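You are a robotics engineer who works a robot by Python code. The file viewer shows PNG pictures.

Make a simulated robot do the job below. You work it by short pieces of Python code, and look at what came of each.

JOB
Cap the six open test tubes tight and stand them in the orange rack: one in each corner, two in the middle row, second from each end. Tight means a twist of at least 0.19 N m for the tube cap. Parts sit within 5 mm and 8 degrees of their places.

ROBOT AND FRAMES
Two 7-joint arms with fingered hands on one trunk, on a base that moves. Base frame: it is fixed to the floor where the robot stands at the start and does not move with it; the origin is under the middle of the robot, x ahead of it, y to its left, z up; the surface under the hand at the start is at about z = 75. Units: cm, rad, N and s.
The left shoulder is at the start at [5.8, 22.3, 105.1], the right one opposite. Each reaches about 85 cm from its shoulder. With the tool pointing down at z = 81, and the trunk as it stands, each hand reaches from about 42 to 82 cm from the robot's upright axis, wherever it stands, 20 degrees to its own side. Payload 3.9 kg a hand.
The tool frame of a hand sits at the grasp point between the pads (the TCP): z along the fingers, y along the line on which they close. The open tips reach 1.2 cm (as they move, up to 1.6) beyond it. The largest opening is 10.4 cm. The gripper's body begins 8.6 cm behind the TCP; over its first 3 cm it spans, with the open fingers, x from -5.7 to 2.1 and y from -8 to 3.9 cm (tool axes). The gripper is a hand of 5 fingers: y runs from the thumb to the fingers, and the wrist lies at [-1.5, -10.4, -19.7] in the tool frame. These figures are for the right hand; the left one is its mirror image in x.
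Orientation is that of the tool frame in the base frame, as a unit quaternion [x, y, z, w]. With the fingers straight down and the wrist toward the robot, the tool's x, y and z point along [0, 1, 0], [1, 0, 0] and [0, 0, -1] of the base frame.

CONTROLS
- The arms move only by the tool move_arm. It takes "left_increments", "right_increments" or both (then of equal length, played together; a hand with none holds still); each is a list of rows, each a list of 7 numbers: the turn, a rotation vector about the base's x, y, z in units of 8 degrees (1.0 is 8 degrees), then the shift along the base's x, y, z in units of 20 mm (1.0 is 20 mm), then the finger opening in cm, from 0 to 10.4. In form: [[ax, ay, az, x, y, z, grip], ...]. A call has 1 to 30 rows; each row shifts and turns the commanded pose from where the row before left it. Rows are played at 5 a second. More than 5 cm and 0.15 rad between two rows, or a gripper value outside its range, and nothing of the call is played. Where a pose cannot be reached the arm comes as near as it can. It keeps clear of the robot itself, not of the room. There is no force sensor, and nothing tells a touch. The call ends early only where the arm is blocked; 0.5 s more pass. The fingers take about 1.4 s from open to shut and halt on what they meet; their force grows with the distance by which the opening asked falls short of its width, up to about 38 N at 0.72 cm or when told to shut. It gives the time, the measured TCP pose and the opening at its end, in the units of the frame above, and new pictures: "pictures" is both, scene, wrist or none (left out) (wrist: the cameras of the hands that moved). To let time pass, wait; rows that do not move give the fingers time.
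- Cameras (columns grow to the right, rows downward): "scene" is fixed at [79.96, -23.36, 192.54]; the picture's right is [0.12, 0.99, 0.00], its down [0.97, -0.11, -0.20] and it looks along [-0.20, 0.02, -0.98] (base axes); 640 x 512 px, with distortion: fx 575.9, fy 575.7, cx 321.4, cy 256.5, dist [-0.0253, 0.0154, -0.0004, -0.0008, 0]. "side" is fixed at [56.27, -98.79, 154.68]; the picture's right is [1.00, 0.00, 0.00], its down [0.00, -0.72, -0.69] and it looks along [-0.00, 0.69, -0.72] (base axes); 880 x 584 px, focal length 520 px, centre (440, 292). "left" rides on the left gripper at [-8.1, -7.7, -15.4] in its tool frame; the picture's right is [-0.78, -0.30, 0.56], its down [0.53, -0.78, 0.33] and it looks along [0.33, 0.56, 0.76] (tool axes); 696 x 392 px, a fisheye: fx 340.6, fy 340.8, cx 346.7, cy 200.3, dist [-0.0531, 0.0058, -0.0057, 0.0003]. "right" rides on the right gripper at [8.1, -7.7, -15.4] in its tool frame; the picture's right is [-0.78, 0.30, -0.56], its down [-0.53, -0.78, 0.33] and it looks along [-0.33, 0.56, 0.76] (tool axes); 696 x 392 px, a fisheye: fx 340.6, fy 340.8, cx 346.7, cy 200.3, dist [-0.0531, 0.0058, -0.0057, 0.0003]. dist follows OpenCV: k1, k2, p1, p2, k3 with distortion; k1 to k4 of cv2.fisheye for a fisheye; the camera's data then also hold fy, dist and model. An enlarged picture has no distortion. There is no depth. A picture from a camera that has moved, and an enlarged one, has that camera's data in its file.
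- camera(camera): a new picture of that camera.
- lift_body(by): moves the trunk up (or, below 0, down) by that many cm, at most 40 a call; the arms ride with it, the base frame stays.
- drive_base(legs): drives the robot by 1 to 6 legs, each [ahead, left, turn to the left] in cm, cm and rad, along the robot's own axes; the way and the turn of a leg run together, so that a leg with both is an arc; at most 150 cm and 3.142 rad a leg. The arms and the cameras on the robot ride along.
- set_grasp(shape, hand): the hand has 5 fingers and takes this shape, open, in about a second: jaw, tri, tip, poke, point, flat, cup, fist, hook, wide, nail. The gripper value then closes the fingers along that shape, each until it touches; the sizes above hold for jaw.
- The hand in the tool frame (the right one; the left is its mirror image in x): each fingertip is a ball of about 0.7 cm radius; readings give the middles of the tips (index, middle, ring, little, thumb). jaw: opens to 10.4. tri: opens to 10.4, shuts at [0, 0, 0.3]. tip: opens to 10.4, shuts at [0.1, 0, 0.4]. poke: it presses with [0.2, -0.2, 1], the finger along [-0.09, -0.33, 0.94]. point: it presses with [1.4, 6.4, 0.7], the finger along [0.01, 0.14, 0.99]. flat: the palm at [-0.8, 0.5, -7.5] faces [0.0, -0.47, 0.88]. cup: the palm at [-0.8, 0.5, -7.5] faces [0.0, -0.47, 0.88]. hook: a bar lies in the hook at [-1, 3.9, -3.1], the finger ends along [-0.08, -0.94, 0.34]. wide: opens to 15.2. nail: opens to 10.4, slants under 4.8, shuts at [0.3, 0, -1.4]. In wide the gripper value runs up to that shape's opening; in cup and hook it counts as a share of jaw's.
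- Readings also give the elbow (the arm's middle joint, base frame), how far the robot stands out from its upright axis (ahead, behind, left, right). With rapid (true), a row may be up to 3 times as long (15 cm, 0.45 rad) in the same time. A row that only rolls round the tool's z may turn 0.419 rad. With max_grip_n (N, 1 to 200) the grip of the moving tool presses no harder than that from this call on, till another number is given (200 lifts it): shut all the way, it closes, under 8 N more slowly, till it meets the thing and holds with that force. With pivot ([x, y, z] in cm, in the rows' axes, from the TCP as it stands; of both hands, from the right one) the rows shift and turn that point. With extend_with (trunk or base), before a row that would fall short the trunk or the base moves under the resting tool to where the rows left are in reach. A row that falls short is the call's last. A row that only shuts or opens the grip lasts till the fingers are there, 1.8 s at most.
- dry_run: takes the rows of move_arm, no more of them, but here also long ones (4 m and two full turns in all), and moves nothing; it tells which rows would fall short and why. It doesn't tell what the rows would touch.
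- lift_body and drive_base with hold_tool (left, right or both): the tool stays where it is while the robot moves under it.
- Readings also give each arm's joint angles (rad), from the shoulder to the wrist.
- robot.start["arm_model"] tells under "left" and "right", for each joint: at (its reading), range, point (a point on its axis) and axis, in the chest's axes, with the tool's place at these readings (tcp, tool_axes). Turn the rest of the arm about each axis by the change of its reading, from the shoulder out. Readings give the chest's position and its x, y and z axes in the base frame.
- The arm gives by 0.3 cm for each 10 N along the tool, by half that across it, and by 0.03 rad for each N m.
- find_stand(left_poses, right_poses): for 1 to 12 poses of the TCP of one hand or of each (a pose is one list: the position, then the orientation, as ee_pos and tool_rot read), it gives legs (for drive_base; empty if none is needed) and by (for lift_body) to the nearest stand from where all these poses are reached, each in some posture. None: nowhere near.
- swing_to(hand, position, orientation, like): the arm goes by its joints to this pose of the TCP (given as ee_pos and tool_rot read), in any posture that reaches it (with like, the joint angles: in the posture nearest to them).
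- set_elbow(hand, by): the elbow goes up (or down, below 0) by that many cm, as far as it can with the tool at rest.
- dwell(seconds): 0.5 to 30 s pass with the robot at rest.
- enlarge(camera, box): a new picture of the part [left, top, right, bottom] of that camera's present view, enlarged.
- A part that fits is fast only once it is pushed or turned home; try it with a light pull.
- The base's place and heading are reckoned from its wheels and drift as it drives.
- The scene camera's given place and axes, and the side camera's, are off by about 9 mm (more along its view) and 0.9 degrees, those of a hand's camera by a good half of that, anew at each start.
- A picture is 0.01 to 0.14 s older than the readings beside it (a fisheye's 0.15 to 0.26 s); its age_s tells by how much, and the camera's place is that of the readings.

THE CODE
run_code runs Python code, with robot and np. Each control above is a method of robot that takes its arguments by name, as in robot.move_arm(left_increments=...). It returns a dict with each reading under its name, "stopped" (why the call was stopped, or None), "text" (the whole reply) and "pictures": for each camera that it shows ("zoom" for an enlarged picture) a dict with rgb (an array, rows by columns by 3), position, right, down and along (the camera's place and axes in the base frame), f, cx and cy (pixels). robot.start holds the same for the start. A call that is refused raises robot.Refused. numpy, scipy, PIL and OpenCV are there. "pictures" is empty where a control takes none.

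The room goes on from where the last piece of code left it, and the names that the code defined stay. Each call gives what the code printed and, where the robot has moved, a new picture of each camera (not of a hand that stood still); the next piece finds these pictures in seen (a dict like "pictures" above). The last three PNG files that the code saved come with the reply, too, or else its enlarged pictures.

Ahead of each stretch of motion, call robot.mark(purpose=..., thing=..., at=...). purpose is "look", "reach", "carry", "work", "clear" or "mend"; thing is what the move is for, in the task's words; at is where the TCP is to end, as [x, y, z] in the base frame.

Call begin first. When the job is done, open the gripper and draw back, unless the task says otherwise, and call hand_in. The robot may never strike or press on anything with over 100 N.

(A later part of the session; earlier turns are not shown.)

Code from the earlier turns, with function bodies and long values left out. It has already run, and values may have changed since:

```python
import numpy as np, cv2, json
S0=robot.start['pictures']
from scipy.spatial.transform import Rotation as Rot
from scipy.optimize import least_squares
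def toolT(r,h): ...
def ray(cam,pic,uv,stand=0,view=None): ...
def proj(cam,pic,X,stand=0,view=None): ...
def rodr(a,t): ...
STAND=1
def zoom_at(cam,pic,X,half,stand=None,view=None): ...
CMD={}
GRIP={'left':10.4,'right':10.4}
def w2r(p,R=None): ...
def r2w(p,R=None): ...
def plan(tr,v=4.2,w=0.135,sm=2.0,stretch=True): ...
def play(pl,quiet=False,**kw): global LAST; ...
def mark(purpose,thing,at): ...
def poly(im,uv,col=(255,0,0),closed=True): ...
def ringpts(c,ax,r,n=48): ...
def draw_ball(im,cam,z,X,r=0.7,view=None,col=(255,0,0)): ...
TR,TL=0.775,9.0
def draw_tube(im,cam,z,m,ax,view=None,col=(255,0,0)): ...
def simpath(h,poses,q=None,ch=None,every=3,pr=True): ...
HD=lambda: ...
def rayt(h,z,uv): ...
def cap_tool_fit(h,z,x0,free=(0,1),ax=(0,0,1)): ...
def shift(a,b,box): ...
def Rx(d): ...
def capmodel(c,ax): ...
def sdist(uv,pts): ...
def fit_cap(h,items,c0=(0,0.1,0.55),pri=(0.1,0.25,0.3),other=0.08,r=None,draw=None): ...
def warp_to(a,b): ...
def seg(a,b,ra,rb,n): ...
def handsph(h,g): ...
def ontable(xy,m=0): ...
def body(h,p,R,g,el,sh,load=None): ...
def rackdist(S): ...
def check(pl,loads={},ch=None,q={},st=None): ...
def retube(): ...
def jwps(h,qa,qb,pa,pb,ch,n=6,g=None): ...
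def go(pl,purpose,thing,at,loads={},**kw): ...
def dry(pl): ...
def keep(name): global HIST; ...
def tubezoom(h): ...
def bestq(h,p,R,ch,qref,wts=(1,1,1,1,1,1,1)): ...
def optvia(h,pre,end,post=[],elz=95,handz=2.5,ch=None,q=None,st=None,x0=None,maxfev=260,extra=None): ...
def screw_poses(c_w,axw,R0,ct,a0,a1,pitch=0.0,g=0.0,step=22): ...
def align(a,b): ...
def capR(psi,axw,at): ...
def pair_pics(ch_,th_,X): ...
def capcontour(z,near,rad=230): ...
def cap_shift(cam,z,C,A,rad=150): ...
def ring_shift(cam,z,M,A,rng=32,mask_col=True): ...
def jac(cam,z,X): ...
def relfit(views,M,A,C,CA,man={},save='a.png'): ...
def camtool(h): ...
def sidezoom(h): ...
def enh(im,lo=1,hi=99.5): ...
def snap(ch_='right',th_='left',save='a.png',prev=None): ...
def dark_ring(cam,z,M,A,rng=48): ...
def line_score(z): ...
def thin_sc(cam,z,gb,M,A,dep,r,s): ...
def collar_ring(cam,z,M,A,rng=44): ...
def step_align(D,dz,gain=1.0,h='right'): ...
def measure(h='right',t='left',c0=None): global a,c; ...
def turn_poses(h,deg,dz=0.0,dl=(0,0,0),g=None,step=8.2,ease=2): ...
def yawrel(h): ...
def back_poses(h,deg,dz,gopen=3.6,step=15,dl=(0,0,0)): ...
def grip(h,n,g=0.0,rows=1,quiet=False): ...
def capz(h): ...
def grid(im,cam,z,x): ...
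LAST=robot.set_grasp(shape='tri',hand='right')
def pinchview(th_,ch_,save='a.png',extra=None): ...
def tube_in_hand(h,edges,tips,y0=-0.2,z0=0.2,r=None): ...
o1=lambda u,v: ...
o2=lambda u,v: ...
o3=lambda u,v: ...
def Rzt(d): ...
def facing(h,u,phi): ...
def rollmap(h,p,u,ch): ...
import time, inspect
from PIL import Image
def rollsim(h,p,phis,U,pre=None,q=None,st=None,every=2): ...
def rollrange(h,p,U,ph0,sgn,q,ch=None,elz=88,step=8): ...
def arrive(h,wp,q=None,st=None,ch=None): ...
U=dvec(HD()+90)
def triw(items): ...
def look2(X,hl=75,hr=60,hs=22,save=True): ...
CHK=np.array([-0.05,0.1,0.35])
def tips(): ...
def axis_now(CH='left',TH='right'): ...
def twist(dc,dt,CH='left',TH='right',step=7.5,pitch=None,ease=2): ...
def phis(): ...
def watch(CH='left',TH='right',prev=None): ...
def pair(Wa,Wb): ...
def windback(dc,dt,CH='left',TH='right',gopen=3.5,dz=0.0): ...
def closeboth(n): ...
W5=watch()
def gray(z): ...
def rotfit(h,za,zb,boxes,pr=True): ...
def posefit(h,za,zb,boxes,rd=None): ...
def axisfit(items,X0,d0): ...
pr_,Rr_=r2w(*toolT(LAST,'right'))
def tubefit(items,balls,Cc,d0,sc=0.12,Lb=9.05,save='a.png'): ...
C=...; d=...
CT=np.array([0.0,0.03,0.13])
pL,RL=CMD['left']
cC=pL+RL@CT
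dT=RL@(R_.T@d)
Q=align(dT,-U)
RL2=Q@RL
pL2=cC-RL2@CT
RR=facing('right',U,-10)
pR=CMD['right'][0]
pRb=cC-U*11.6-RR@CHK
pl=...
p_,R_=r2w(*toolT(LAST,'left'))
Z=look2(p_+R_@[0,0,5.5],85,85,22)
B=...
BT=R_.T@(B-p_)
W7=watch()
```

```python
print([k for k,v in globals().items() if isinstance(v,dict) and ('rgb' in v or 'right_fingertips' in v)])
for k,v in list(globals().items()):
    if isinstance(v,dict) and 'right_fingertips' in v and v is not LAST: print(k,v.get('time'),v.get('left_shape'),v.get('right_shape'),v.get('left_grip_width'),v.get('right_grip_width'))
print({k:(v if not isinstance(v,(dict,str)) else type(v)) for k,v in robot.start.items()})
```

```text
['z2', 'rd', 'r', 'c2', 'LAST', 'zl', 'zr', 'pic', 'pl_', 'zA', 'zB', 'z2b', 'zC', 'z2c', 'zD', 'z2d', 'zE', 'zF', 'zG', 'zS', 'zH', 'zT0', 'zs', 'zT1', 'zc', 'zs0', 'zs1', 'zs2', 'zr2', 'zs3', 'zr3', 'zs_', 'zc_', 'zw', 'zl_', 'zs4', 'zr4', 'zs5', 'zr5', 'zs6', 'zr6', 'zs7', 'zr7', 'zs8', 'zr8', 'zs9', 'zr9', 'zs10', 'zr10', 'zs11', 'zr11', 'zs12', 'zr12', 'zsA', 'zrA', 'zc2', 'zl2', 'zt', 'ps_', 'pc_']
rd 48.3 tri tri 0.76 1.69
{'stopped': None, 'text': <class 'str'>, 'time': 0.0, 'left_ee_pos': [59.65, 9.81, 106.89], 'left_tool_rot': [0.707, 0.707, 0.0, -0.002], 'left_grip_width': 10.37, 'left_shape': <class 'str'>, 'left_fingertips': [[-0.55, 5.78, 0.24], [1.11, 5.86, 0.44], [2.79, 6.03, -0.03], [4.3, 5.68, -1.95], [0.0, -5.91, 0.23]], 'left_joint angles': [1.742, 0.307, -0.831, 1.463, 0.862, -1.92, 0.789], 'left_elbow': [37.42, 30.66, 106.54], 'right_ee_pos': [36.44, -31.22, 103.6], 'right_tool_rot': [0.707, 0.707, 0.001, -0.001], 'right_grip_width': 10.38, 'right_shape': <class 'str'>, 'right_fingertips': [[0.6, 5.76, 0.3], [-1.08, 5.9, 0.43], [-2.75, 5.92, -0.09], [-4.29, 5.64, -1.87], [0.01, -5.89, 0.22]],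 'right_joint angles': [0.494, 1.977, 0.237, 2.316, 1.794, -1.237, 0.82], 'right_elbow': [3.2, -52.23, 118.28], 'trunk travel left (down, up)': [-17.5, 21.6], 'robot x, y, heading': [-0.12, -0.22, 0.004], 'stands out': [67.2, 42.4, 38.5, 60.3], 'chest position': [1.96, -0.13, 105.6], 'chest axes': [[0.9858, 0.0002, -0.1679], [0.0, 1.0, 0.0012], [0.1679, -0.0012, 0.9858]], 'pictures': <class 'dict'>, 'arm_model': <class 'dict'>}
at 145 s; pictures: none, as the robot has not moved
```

```python
pr_,Rr_=r2w(*toolT(LAST,'right')); T=np.array(LAST['right_fingertips']); print(T)
z1=zoom_at('scene',S0['scene'],pr_+Rr_@[-2.5,0,-6],36); z2_=zoom_at('side',S0['side'],pr_+Rr_@[-2.5,0,-6],36)
def grid(im,cam,z,p,R,x,ys,zs,col=(255,0,0)):
    for y in ys:
        for zz in zs:
            u=proj(cam,z,p+R@[x,y,zz],STAND)[0]; cv2.circle(im,(int(u[0]),int(u[1])),2 if (y or zz%2) else 4,col,-1)
im=np.clip((z1['rgb']/255.)**0.55*255,0,255).astype(np.uint8); im=np.ascontiguousarray(im); grid(im,'scene',z1,pr_,Rr_,-2.5,range(-4,5),range(-10,1))
Image.fromarray(im).resize((1280,1024),Image.BICUBIC).save('a.png')
zl=zoom_at('left',robot.camera(camera='left')['pictures']['left'],pr_+Rr_@[-2.5,0,-6],45)
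Image.fromarray(np.clip((np.hstack([z2_['rgb'],zl['rgb'][56:640]])/255.)**0.55*255,0,255).astype(np.uint8)).save('b.png')
```

```text
[[ 0.78  2.51  0.47]
 [-0.87  2.48  0.35]
 [-2.48 -0.67 -5.54]
 [-3.68 -0.75 -6.17]
 [ 0.03 -2.66  0.26]]
at 145 s; pictures: a.png, b.png
```

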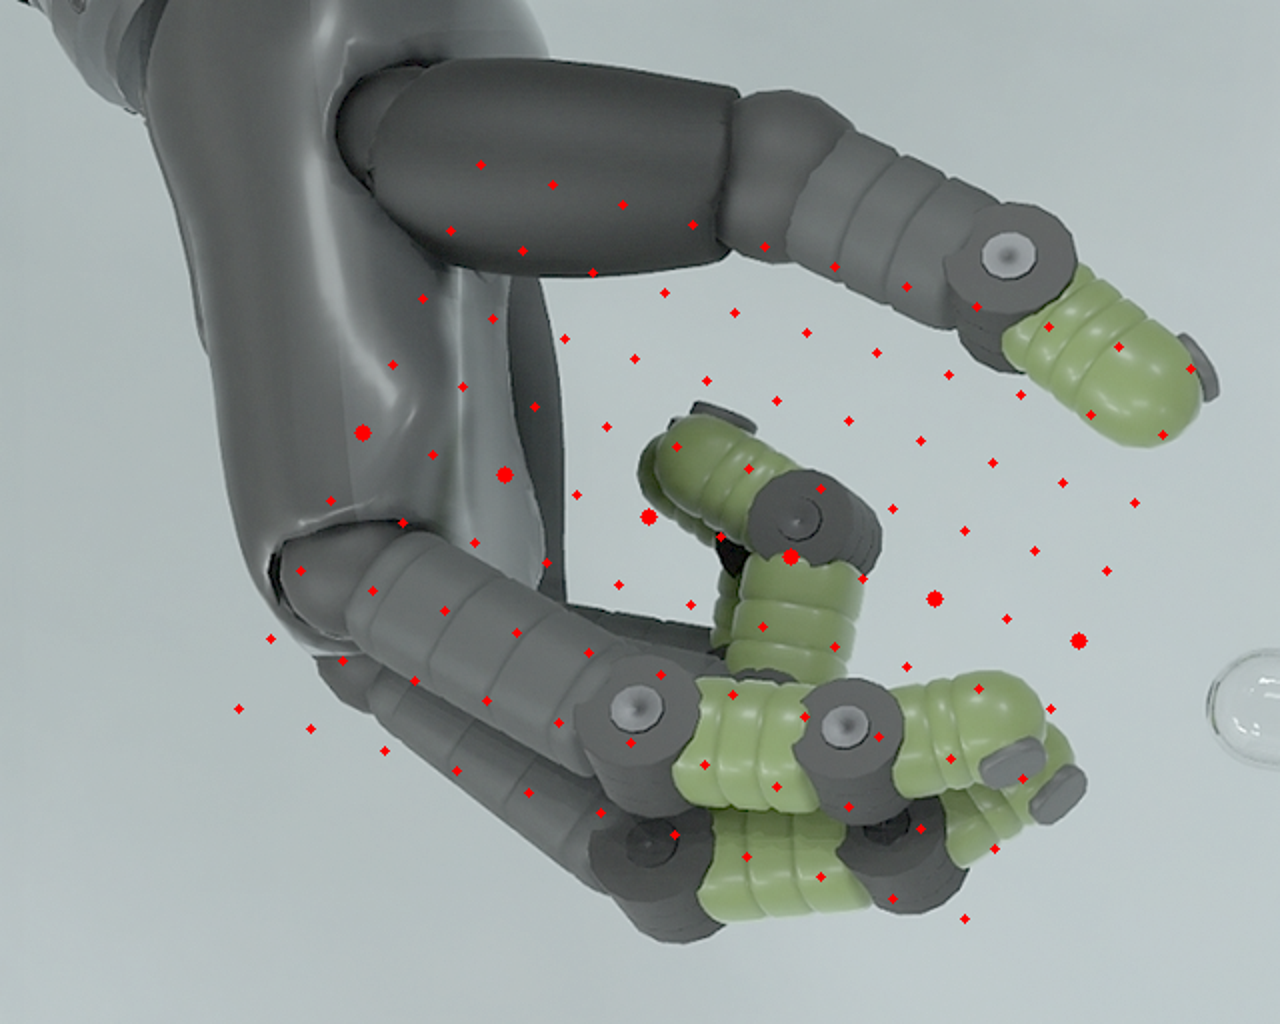

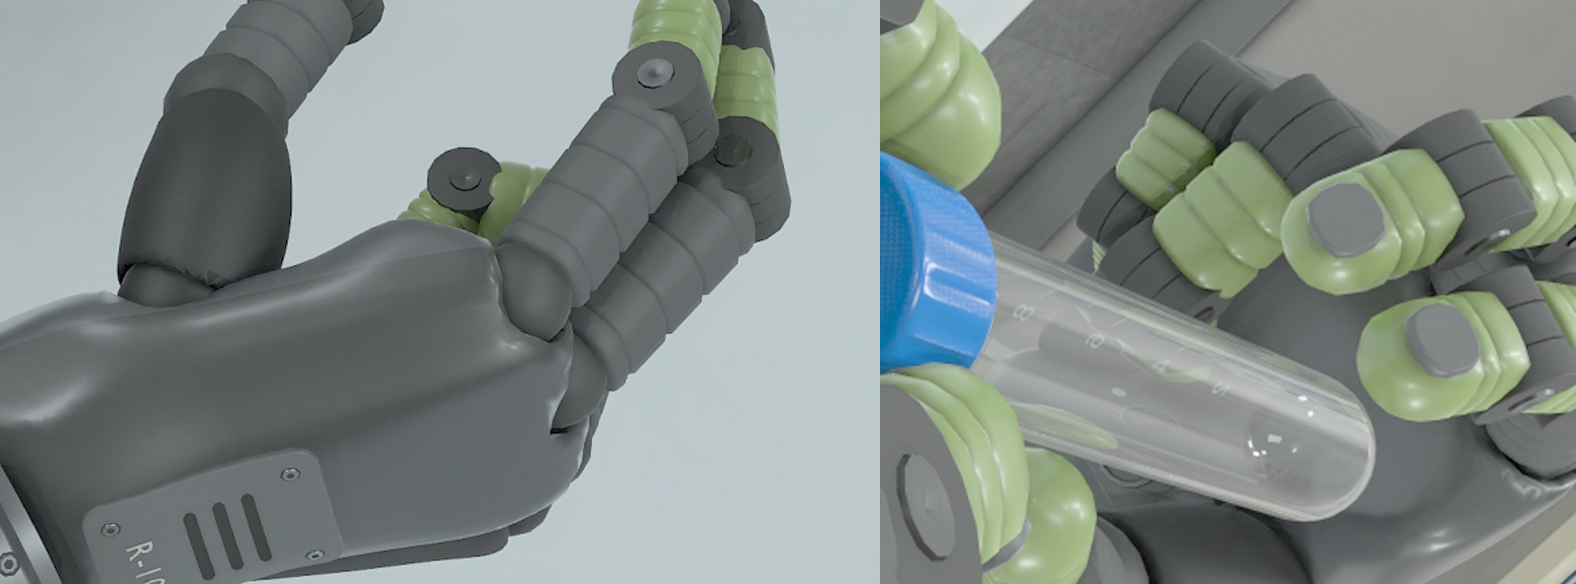

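```python
mark('reach','tube',CMD['right'][0]); r=robot.set_grasp(shape='fist',hand='right'); LAST=r
print(r['right_grip_width'],r['right_fingertips'],r['text'][:200])
def loopview(h='right',x=-1.0,save='a.png'):
    pr_,Rr_=r2w(*toolT(LAST,h)); z1=zoom_at('scene',S0['scene'],pr_+Rr_@[x,0,-6],36); z2_=zoom_at('side',S0['side'],pr_+Rr_@[x,0,-6],36)
    im=np.ascontiguousarray(np.clip((z1['rgb']/255.)**0.55*255,0,255).astype(np.uint8)); grid(im,'scene',z1,pr_,Rr_,x,range(-4,5),range(-10,1))
    Image.fromarray(im).resize((1280,1024),Image.BICUBIC).save('a.png')
    o='left' if h=='right' else 'right'; zl=zoom_at(o,robot.camera(camera=o)['pictures'][o],pr_+Rr_@[x,0,-6],55)
    Image.fromarray(np.clip((np.hstack([z2_['rgb'],zl['rgb'][56:640]])/255.)**0.55*255,0,255).astype(np.uint8)).save('b.png'); return z1,z2_,zl
LV=loopview()
```

```text
0.0 [[0.52, -0.58, -5.38], [-0.93, -0.83, -5.23], [-2.5, -1.02, -5.9], [-3.75, -0.96, -6.15], [2.09, 1.99, -1.97]] time: 147.1
left_ee_pos: [63.45, -40.14, 91.89]
left_tool_rot: [-0.164, -0.617, 0.77, 0.012]
left_grip_width: 0.83
left_shape: tri
left_fingertips: [[-1.07, 0.91, 0.42], [0.92, 0.92, 0.43], [2.5, -0.3
at 147 s; pictures: scene, right, side, a.png, b.png
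```

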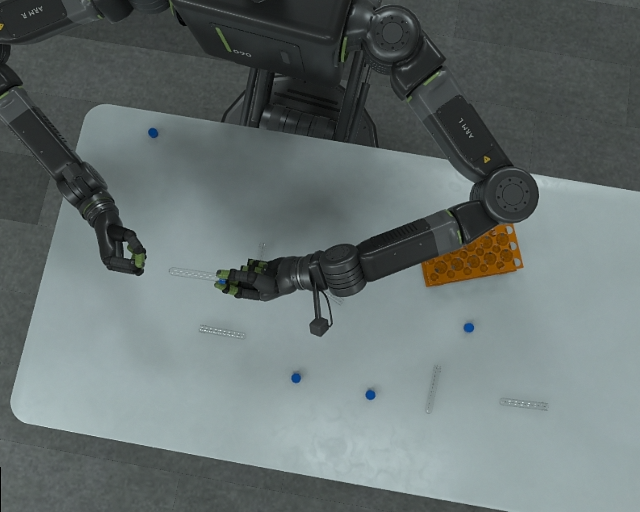

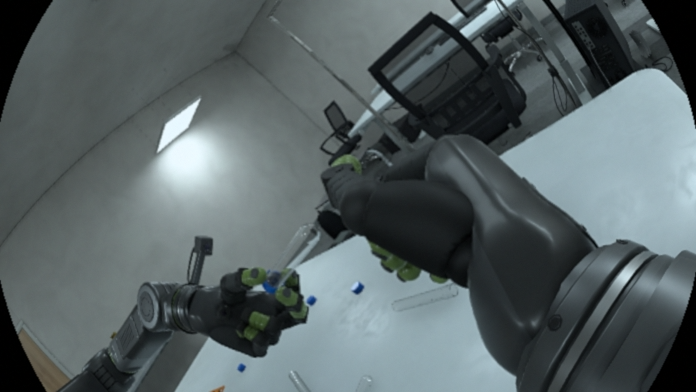

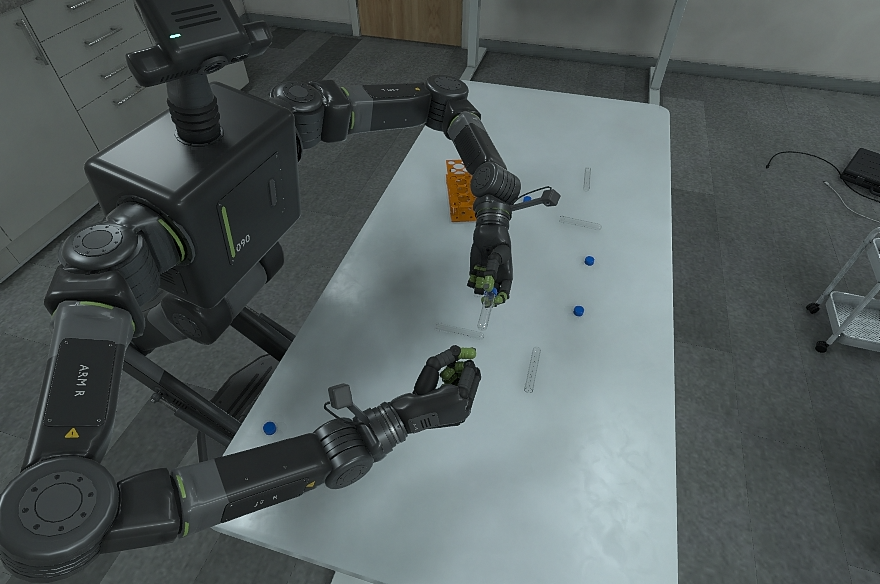

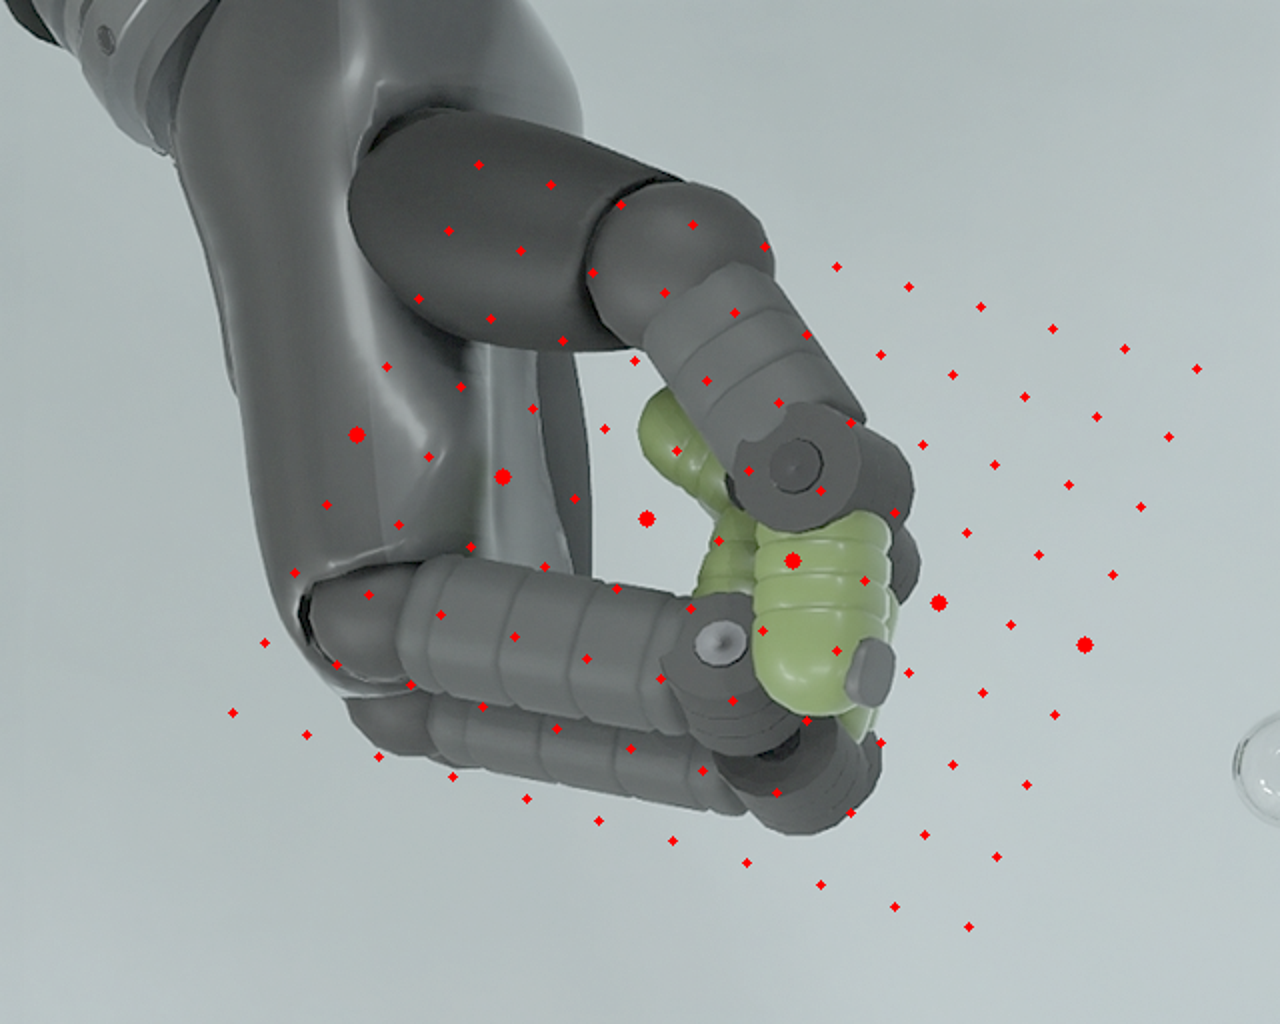

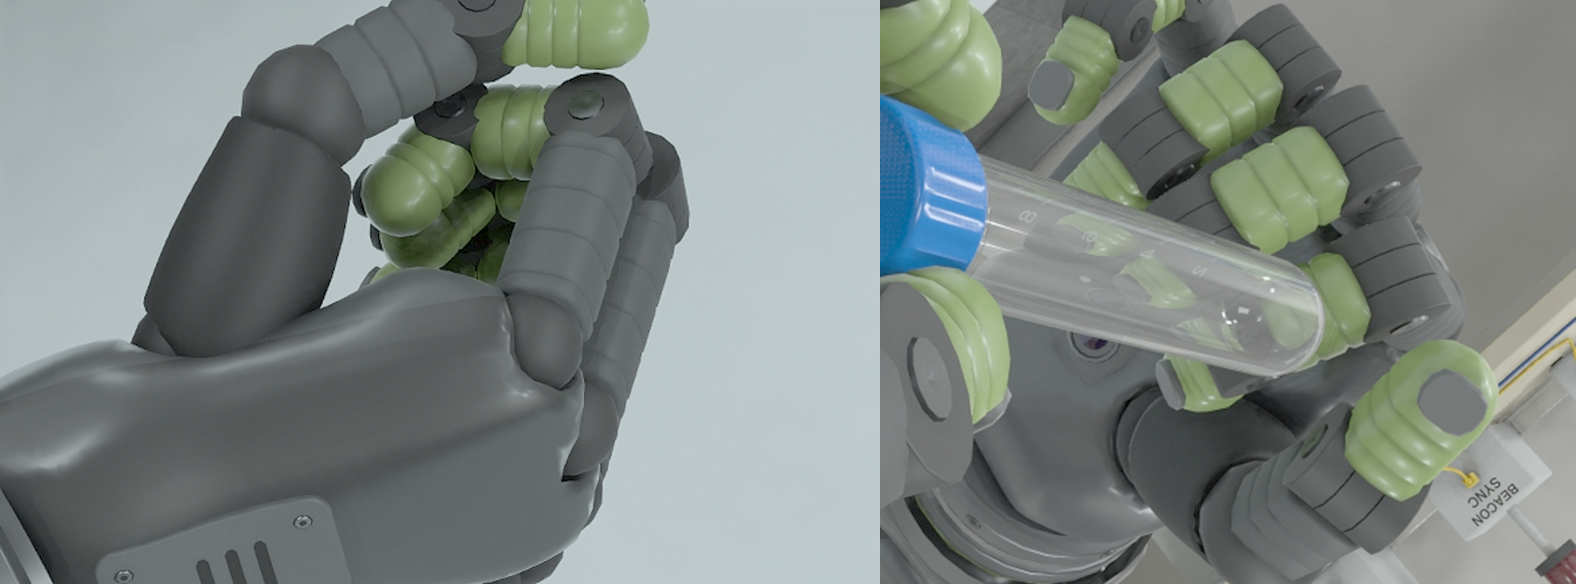

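```python
def fistR(pitch,Uv=None):
    Uv=U if Uv is None else Uv; z=np.array([0,0,-1.]); R=np.c_[Uv,np.cross(z,Uv),z]; return rodr(Uv,-np.radians(pitch))@R
print(fistR(30)[:,2])
LOOP=np.array([0,0.78,-6.35]); XC=6.0
cC=CMD['left'][0]+CMD['left'][1]@CT
RL=facing('left',U,-120); pL=cC-RL@CT
RR=fistR(30); pR=cC-RR@(LOOP+[XC,0,0]); pRp=pR-U*7.5
GRIP['right']=10.4
wr=optvia('right',[],(pRp,RR,0),elz=92,maxfev=150)
wr=[(wr[0][0]-U*1.5,wr[0][1],0.0),wr[1]]
pl=plan({'right':wr,'left':[(pL,RL,0)]},sm=2)
Bs=check(pl,loads={'left':(CT,BT)})
for q_ in simpath('right',pl['right'],pr=False)[::3]: print(q_[0],q_[1])
```

```text
[ 0.46 -0.19 -0.87]
right via [ 0.02 -0.    0.   -0.   -0.   -0.  ] cost 17.82
left: arm-table 17.4 hand-table 10.9 rack 12.5(row 0) joint margin 0.41(j5) maxdq 0.06 ikerr 0.000 end q [ 1.6   0.72 -1.45  1.45  2.45 -1.27  2.4 ] elbow [ 60.   3. 102.]
right: arm-table 9.2 hand-table 8.2 rack 39.9(row 16) joint margin 0.12(j3) maxdq 0.30 ikerr 0.481 end q [ 2.01  0.82 -2.44  2.11  2.67  0.96 -0.56] elbow [ 23. -77. 110.]
left-right clearance [3.8 3.7 3.6 3.4 3.3 3.3 3.4 3.5 3.8 4.1 4.3 4.3 4.  3.6 2.9 2.2 1.9]
[ 1.6   1.   -1.94  1.9   1.39  0.54  1.37] [ 18.1  -79.04 101.84]
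[ 1.62  1.05 -1.89  1.98  1.65  0.35  1.  ] [ 16.56 -79.41 102.51]
[ 1.96  1.01 -2.21  2.08  2.38  0.39  0.22] [ 17.61 -79.17 108.18]
[ 2.16  0.89 -2.44  2.14  2.67  0.58 -0.13] [ 20.19 -77.73 112.75]
[ 2.05  0.85 -2.44  2.17  2.67  0.86 -0.46] [ 22.12 -77.54 110.6 ]
[ 2.01  0.82 -2.44  2.12  2.67  0.96 -0.56] [ 23.04 -77.31 109.83]
at 147 s; pictures: none, as the robot has not moved
```

```python
def bestvia(h,pre,end,post=[],n=10,seed=0,maxfev=120,spread=0.45,**kw):
    import io,contextlib
    rng=np.random.default_rng(seed); res=[]
    for i in range(n):
        x0=np.r_[np.zeros(3),rng.normal(size=3)*spread*(i>0)]; s=io.StringIO()
        with contextlib.redirect_stdout(s): w=optvia(h,pre,end,post,x0=x0,maxfev=12,**kw)
        res.append((float(s.getvalue().split('cost')[1]),x0))
    res.sort(key=lambda a:a[0]); print([round(a[0],1) for a in res])
    return optvia(h,pre,end,post,x0=res[0][1],maxfev=maxfev,**kw)
t0=time.time(); wr=bestvia('right',[],(pRp,RR,0),n=24,elz=92); print(time.time()-t0)
pl=plan({'right':wr,'left':[(pL,RL,0)]},sm=2)
Bs=check(pl,loads={'left':(CT,BT)})
for q_ in simpath('right',pl['right'],pr=False)[::3]: print(q_[0],q_[1])
```

```text
[0.8, 1.0, 1.2, 1.3, 1.3, 1.5, 2.0, 2.2, 2.8, 3.3, 13.9, 15.7, 15.8, 15.8, 16.4, 16.4, 17.6, 17.9, 18.2, 18.2, 18.3, 18.9, 19.2, 20.2]
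right via [-0.02  0.12 -0.01 -0.28  0.13  0.34] cost 0.67
90.28179144859314
left: arm-table 17.4 hand-table 10.9 rack 12.5(row 0) joint margin 0.41(j5) maxdq 0.06 ikerr 0.000 end q [ 1.6   0.72 -1.45  1.45  2.45 -1.27  2.4 ] elbow [ 60.   3. 102.]
right: arm-table 9.2 hand-table 8.2 rack 39.9(row 16) joint margin 0.31(j4) maxdq 0.19 ikerr 0.000 end q [ 1.57  0.66 -1.65  2.19  0.19 -1.51  1.62] elbow [ 28. -75. 101.]
left-right clearance [3.8 3.7 3.4 2.9 2.6 2.3 2.  1.9 1.9 1.9 2.  2.3 2.4 2.3 2.2 2.  1.9]
[ 1.6   1.   -1.94  1.9   1.39  0.54  1.37] [ 18.1  -79.04 101.84]
[ 1.71  1.02 -1.96  1.93  1.34  0.33  1.29] [ 17.61 -79.29 103.92]
[ 1.67  1.04 -1.74  1.98  1.31 -0.1   1.06] [ 17.2  -79.36 103.57]
[ 1.7   0.98 -1.65  2.04  1.01 -0.48  1.15] [ 19.29 -78.91 104.32]
[ 1.61  0.88 -1.57  2.18  0.48 -0.98  1.5 ] [ 22.32 -77.83 102.39]
[ 1.58  0.69 -1.64  2.2   0.21 -1.46  1.62] [ 27.73 -75.02 100.77]
at 147 s; pictures: none, as the robot has not moved
```

```python
pl['right']=[pl['right'][0]]+[(p,R,0.0) for p,R,g in pl['right'][1:]]
r=go(pl,'reach','tube',pRp,max_grip_n=12); tips(); print(LAST['right_fingertips'])
p_,R_=r2w(*toolT(LAST,'left')); Z=look2(p_+R_@[0,0,10],70,90,26)
```

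```text
rows 16 | every row is in reach
right t=150.7 pos [ 60.43 -53.91  86.13] err [-0.22 -0.05 -0.01] rot err [-0.   -0.01 -0.  ] grip 0.00
left t=150.7 pos [ 63.46 -40.14  91.81] err [-0.09  0.17 -0.24] rot err [ 0. -0.  0.] grip 0.90
left w 0.90 [[-1.01, 1.02, 0.36], [0.92, 0.92, 0.43], [-0.03, -1.57, 0.36]]
right w 0.00 [[0.52, -0.63, -5.86], [-0.95, -0.61, -5.61], [2.04, 1.84, -1.92]]
[[0.52, -0.63, -5.86], [-0.95, -0.61, -5.61], [-2.52, -1.02, -6.34], [-3.75, -1.08, -6.62], [2.04, 1.84, -1.92]]
at 151 s; pictures: scene, right, left, side, a.png, b.png
```

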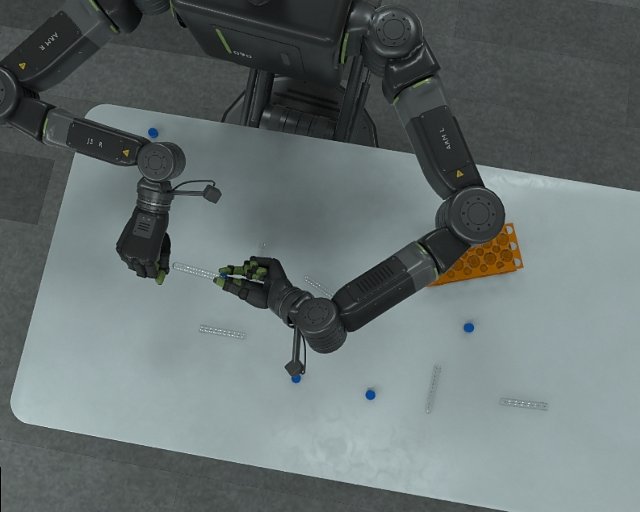

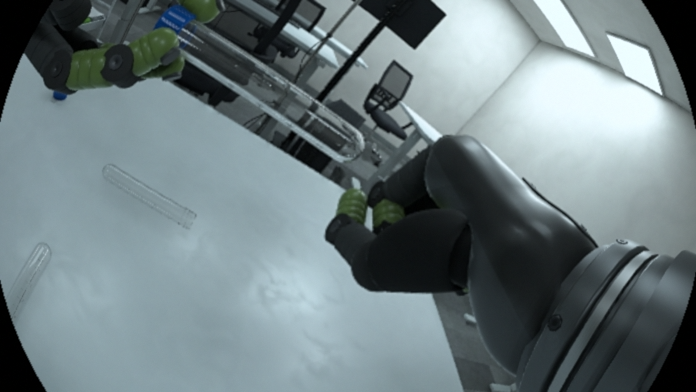

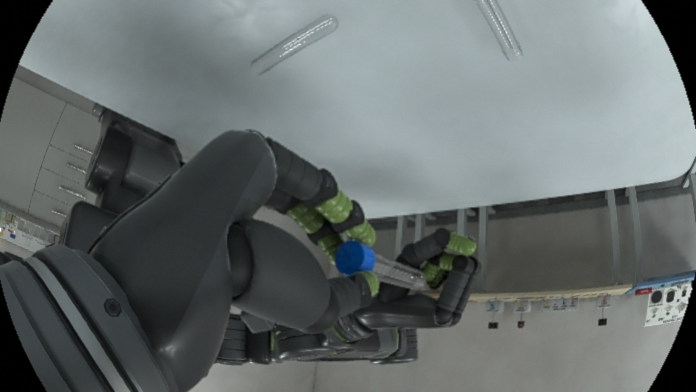

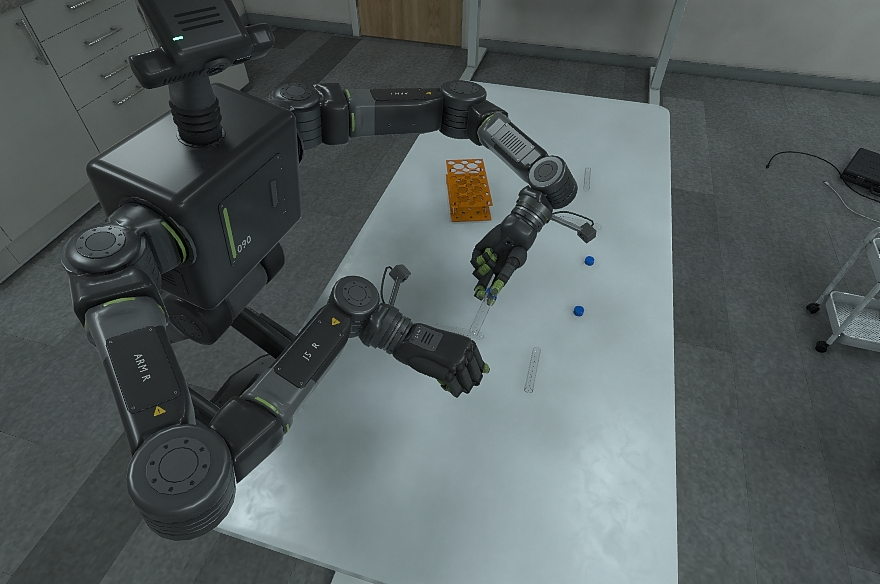

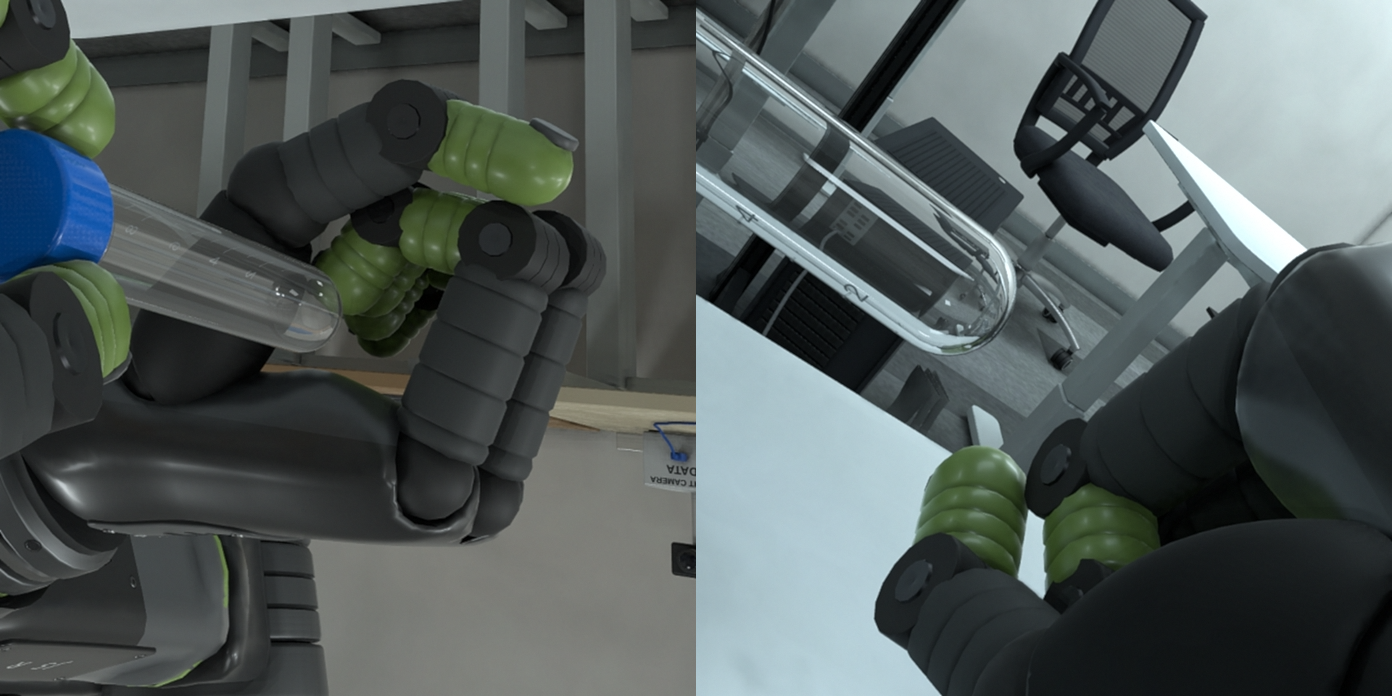

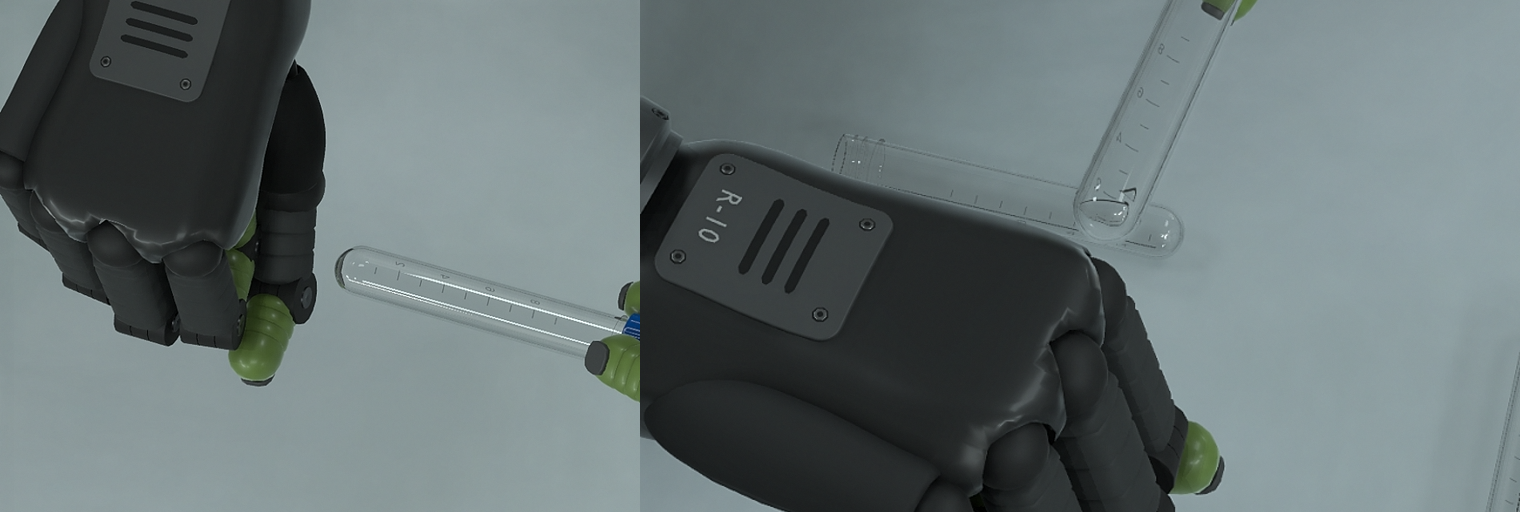

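```python
PN=np.array([0,-0.47,0.88]); PN/=np.linalg.norm(PN); PD=np.array([0,PN[2],-PN[1]]); P0=np.array([0,0.5,-7.5])
def hp(x,d,n): return P0+[x,0,0]+PD*d+PN*n
def hdn(T): T=np.atleast_2d(T)-P0; return np.c_[T[:,0],T@PD,T@PN]
pr_,Rr_=r2w(*toolT(LAST,'right')); print(hdn(LAST['right_fingertips']))
zl=zoom_at('left',robot.camera(camera='left')['pictures']['left'],pr_+Rr_@hp(0,0.8,1.2),33)
def ov(cam,z,p,R,T,circ=((1.2,0.9,0.8),)):
    im=np.ascontiguousarray(np.clip((z['rgb']/255.)**0.5*255,0,255).astype(np.uint8)); pj=lambda X: proj(cam,z,p+np.atleast_2d(X)@R.T,STAND)
    for t in np.array(T)[:4]: draw_ball(im,cam,z,p+R@t,0.7,col=(255,255,0))
    for x in (1.2,-0.8,-2.6): poly(im,pj([hp(x,-2,0),hp(x,2,0)]),(0,0,255),False)
    for x,d,n in circ: poly(im,pj(ringpts(hp(x,d,n),[1,0,0],TR)),(255,0,0))
    return im
a=ov('left',zl,pr_,Rr_,LAST['right_fingertips'],[(1.2,0.8,0.8),(-2.6,0.8,0.8)])
p1,R1=r2w(*toolT(r,'right')) if False else (None,None)
Image.fromarray(a).resize((1044,1044),Image.BICUBIC).save('a.png')
o,d=ray('left',zl,(348,348),STAND); print('view dir in hand x,d,n',(Rr_.T@d)[0],(Rr_.T@d)@PD,(Rr_.T@d)@PN)
B=triw([('left',Z['left'],(303,312)),('right',Z['right'],(253,287)),('scene',Z['scene'],(358,270)),('side',Z['side'],(466,246))]); print('bottom',hdn(Rr_.T@(B-pr_)),'cap',hdn(Rr_.T@(p_+R_@CT-pr_)))
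o,d=rayt('right',Z['right'],(253,287)); X=Rr_.T@(B-pr_); print(hdn(o+d*((X-o)@d)))
```

```text
[[ 0.52 -0.22  1.98]
 [-0.95 -0.09  2.19]
 [-2.52 -0.79  1.74]
 [-3.75 -0.98  1.52]
 [ 2.04  3.81  4.29]]
view dir in hand x,d,n -0.9367856038505809 -0.3403080280313169 0.08138291267667297
tri [ 60.53 -48.27  91.96] resid [0.2, 0.11, 0.09, 0.11]
bottom [[5.13 1.05 0.94]] cap [[13.76  0.84  1.13]]
[[5.14 1.02 1.02]]
at 151 s; pictures: a.png
```

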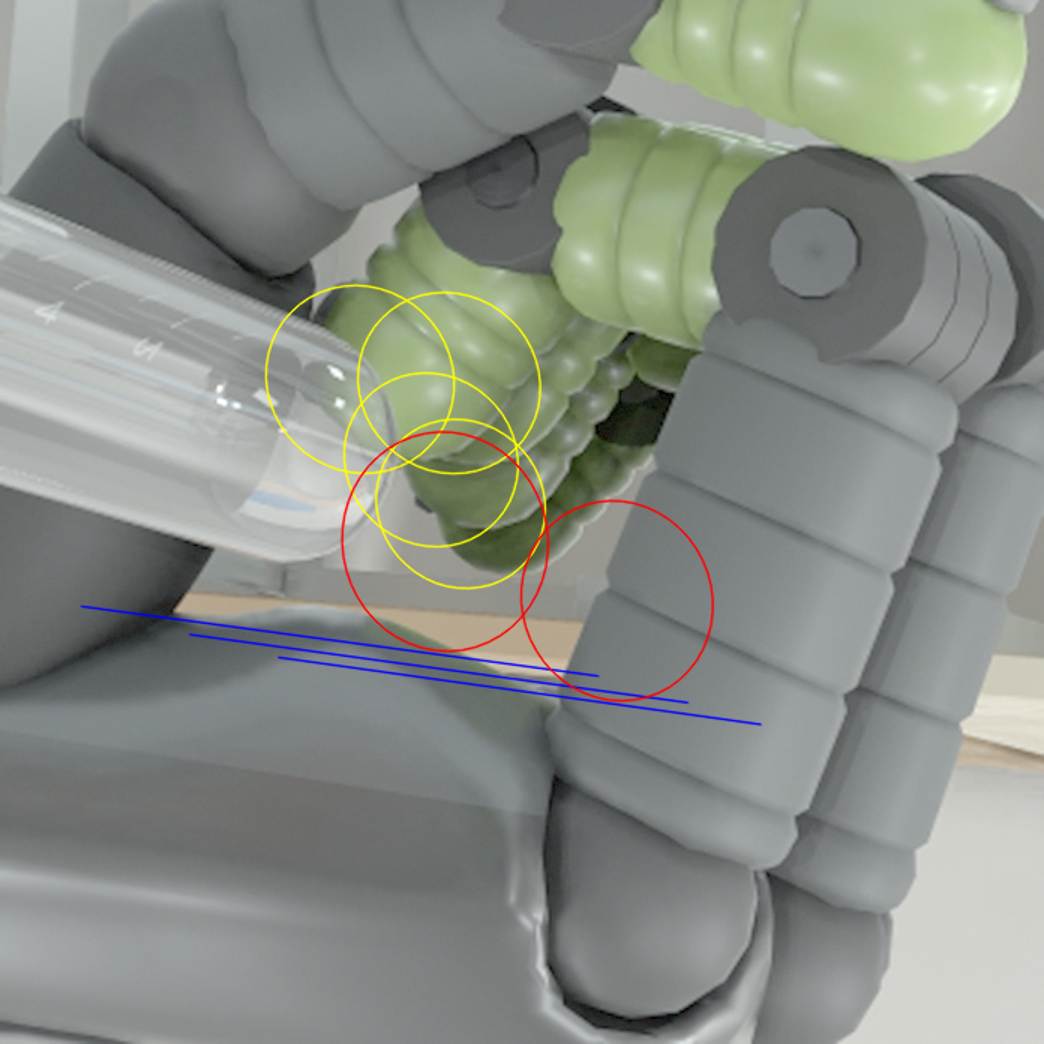

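```python
mark('look','tube',CMD['right'][0]); r=grip('right',200,rows=3); print(hdn(LAST['right_fingertips']))
```

```text
right t=151.4 pos [ 60.43 -53.9   86.12] err [-0.22 -0.04 -0.02] rot err [-0. -0.  0.] grip 0.00
[[ 0.52 -0.22  1.98]
 [-0.95 -0.09  2.19]
 [-2.52 -0.79  1.74]
 [-3.75 -0.98  1.52]
 [ 2.04  3.81  4.29]]
at 151 s; pictures: scene, side
```

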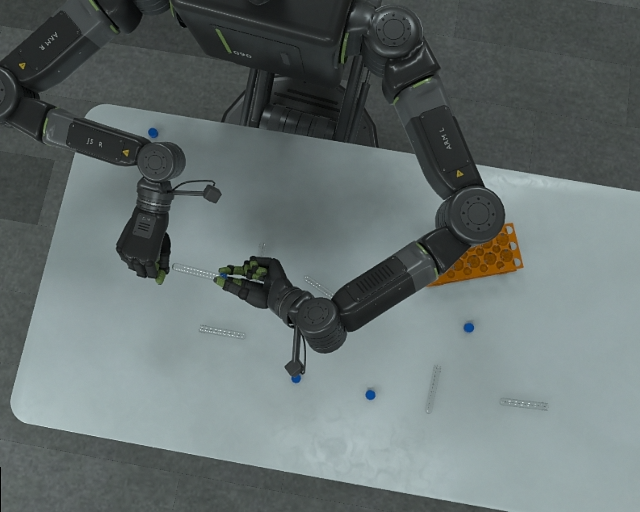

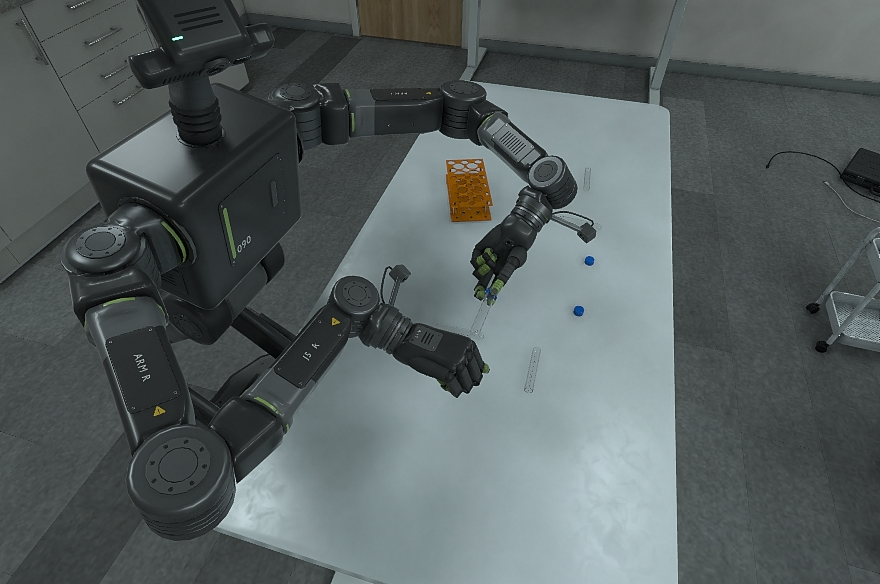

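```python
p_,R_=r2w(*toolT(LAST,'left')); print(hdn(LAST['left_fingertips']))
X=p_+R_@hp(3,0.5,1); zs=[zoom_at('scene',S0['scene'],X,30),zoom_at('side',S0['side'],X,30)]
ims=[]
for cam,z in zip(('scene','side'),zs):
    o,d=ray(cam,z,(z['rgb'].shape[1]/2,z['rgb'].shape[0]/2),STAND); d=R_.T@d; print(cam,d[0],d@PD,d@PN)
    im=np.ascontiguousarray(np.clip((z['rgb']/255.)**0.5*255,0,255).astype(np.uint8))
    for t in np.array(LAST['left_fingertips'])[2:4]: draw_ball(im,cam,z,p_+R_@t,0.7,col=(255,255,0))
    ims.append(cv2.resize(im,None,fx=700/im.shape[0],fy=700/im.shape[0],interpolation=cv2.INTER_CUBIC)[:,:800])
Image.fromarray(np.hstack(ims)).save('a.png')
```

```text
[[-1.01  4.16  6.69]
 [ 0.92  4.11  6.8 ]
 [ 2.5  -0.35  1.19]
 [ 3.71 -0.75  0.88]
 [ 0.13  1.82  7.85]]
scene -0.3890296195132977 0.8721152121769207 -0.2967676057640787
side -0.17494132094086157 0.2774159881951202 -0.9446882574273864
at 151 s; pictures: a.png
```

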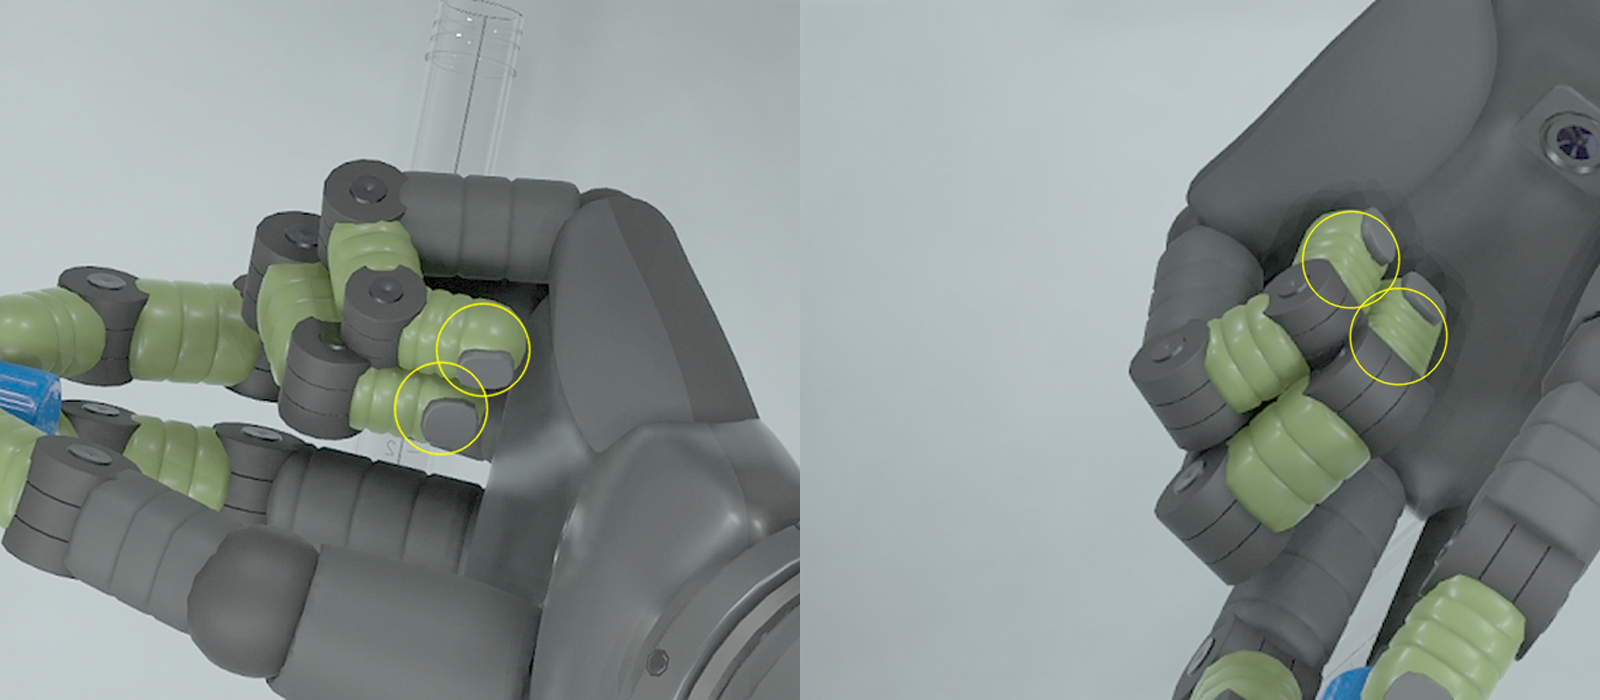

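```python
k1=512/700; k2=584/700
for nm,a,b in(('little PIP',(367,188),(366,348)),('little DIP',(386,290),(492,290)),('ring PIP',(300,237),(388,478)),('little tip',(484,348),(547,252)),('ring tip',(438,405),(600,318))):
    X=triw([('scene',zs[0],np.array(a)*k1),('side',zs[1],np.array(b)*k2)]); print(nm,hdn(R_.T@(X-p_)))
pr_,Rr_=r2w(*toolT(LAST,'right'))
for nm,a,b in(('index MCP',(196,250),(436,330)),('middle MCP',(117,240),(436,406)),('ring MCP',(58,215),(376,490))):
    X=triw([('scene',Z['scene'],a),('side',Z['side'],b)]); print(nm,hdn(Rr_.T@(X-pr_)))
# index finger of the shut fist from the left camera, on planes of constant x
def onx(cam,z,uv,p,R,x):
    o,d=ray(cam,z,uv,STAND); o=R.T@(o-p); d=R.T@d; return hdn(o+d*(x-o[0])/d[0])[0]
off=np.array([50,-8]); f=696/1044
for nm,uv,x in(('MCP',(648,912),1.2),('PIP disc',(813,252),2.0),('DIP disc',(502,172),1.6),('tip',(410,370),0.52),('prox edge lo',(565,690),1.2),('prox edge hi',(660,450),1.2),('palm',(400,628),1.2),('palm',(500,672),0)):
    print(nm,onx('left',zl,(np.array(uv)-off)*f,pr_,Rr_,x))
```

```text
tri [ 60.9  -34.    93.86] resid [0.0, 0.0]
little PIP [[5.24 1.5  2.47]]
tri [ 62.67 -33.76  94.78] resid [0.0, 0.0]
little DIP [[ 4.35 -0.3   2.42]]
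tri [ 61.26 -35.24  92.44] resid [0.03, 0.03]
ring PIP [[3.84 2.71 2.98]]
tri [ 63.6  -32.41  94.27] resid [0.03, 0.03]
little tip [[ 3.79 -0.82  0.89]]
tri [ 64.33 -33.23  93.74] resid [0.0, 0.0]
ring tip [[ 2.67 -0.62  1.34]]
tri [ 59.68 -52.3   94.29] resid [0.12, 0.12]
index MCP [[ 1.07  1.86 -1.37]]
tri [ 59.42 -54.46  94.72] resid [0.06, 0.06]
middle MCP [[-1.03  2.44 -1.78]]
tri [ 58.3  -56.22  94.3 ] resid [0.05, 0.05]
ring MCP [[-3.09  2.06 -1.37]]
MCP [ 1.2   2.1  -1.63]
PIP disc [2.   3.22 2.85]
DIP disc [1.6  0.8  3.34]
tip [ 0.52 -0.22  1.98]
prox edge lo [ 1.2   1.41 -0.24]
prox edge hi [1.2  1.97 1.49]
palm [1.2  0.15 0.04]
palm [ 0.    0.47 -0.12]
at 151 s; pictures: none, as the robot has not moved
```

```python
mark('reach','tube',CMD['right'][0]); LAST=robot.set_grasp(shape='jaw',hand='right'); GRIP['right']=10.4
SL=np.radians(17); AT=np.cos(SL)*np.array([1.,0,0])+np.sin(SL)*PD; BH=hp(-4.1,-0.25,0.88)
def palmR(pitch,Uv):
    F=np.c_[AT,np.cross(PN,AT),PN]; R=fistR(pitch,Uv); n=R@PN; return np.c_[Uv,np.cross(n,Uv),n]@F.T
p_,R_=r2w(*toolT(LAST,'left')); Cw=p_+R_@CT; ax=(Cw-B)/np.linalg.norm(Cw-B); print(ax,U,np.linalg.norm(Cw-B))
RR=palmR(30,ax); pR=w2r(B)-RR@BH; n_=RR@PN; d_=RR@PD
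pl=plan({'right':[(pR-ax*5.5-n_*0.7+d_*0.4,RR,10.4),(pR-ax*0.5-n_*0.6+d_*0.3,RR,10.4),(pR-n_*0.1,RR,10.4,2)]},sm=2,v=2.5)
check(pl); r=go(pl,'reach','tube',pR,max_grip_n=20)
Z=look2(B+ax*4,75,110,26)
```

```text
[ 0.36  0.93 -0.02] [0.38 0.92 0.  ] 8.637337677087778
right: arm-table 18.5 hand-table 7.0 rack 35.3(row 9) joint margin 0.32(j4) maxdq 0.13 ikerr 0.000 end q [ 1.6   0.52 -1.66  2.1   0.22 -1.27  1.5 ] elbow [ 32. -72. 101.]
left-right clearance [9.7 9.7 8.5 6.7 4.8 2.7 1.2 0.6 0.4 0.3]
rows 9 | every row is in reach
right t=154.8 pos [ 64.06 -44.56  85.92] err [-0.02 -0.03 -0.13] rot err [ 0.  0. -0.] grip 9.76
at 156 s; pictures: scene, right, side, a.png, b.png
```

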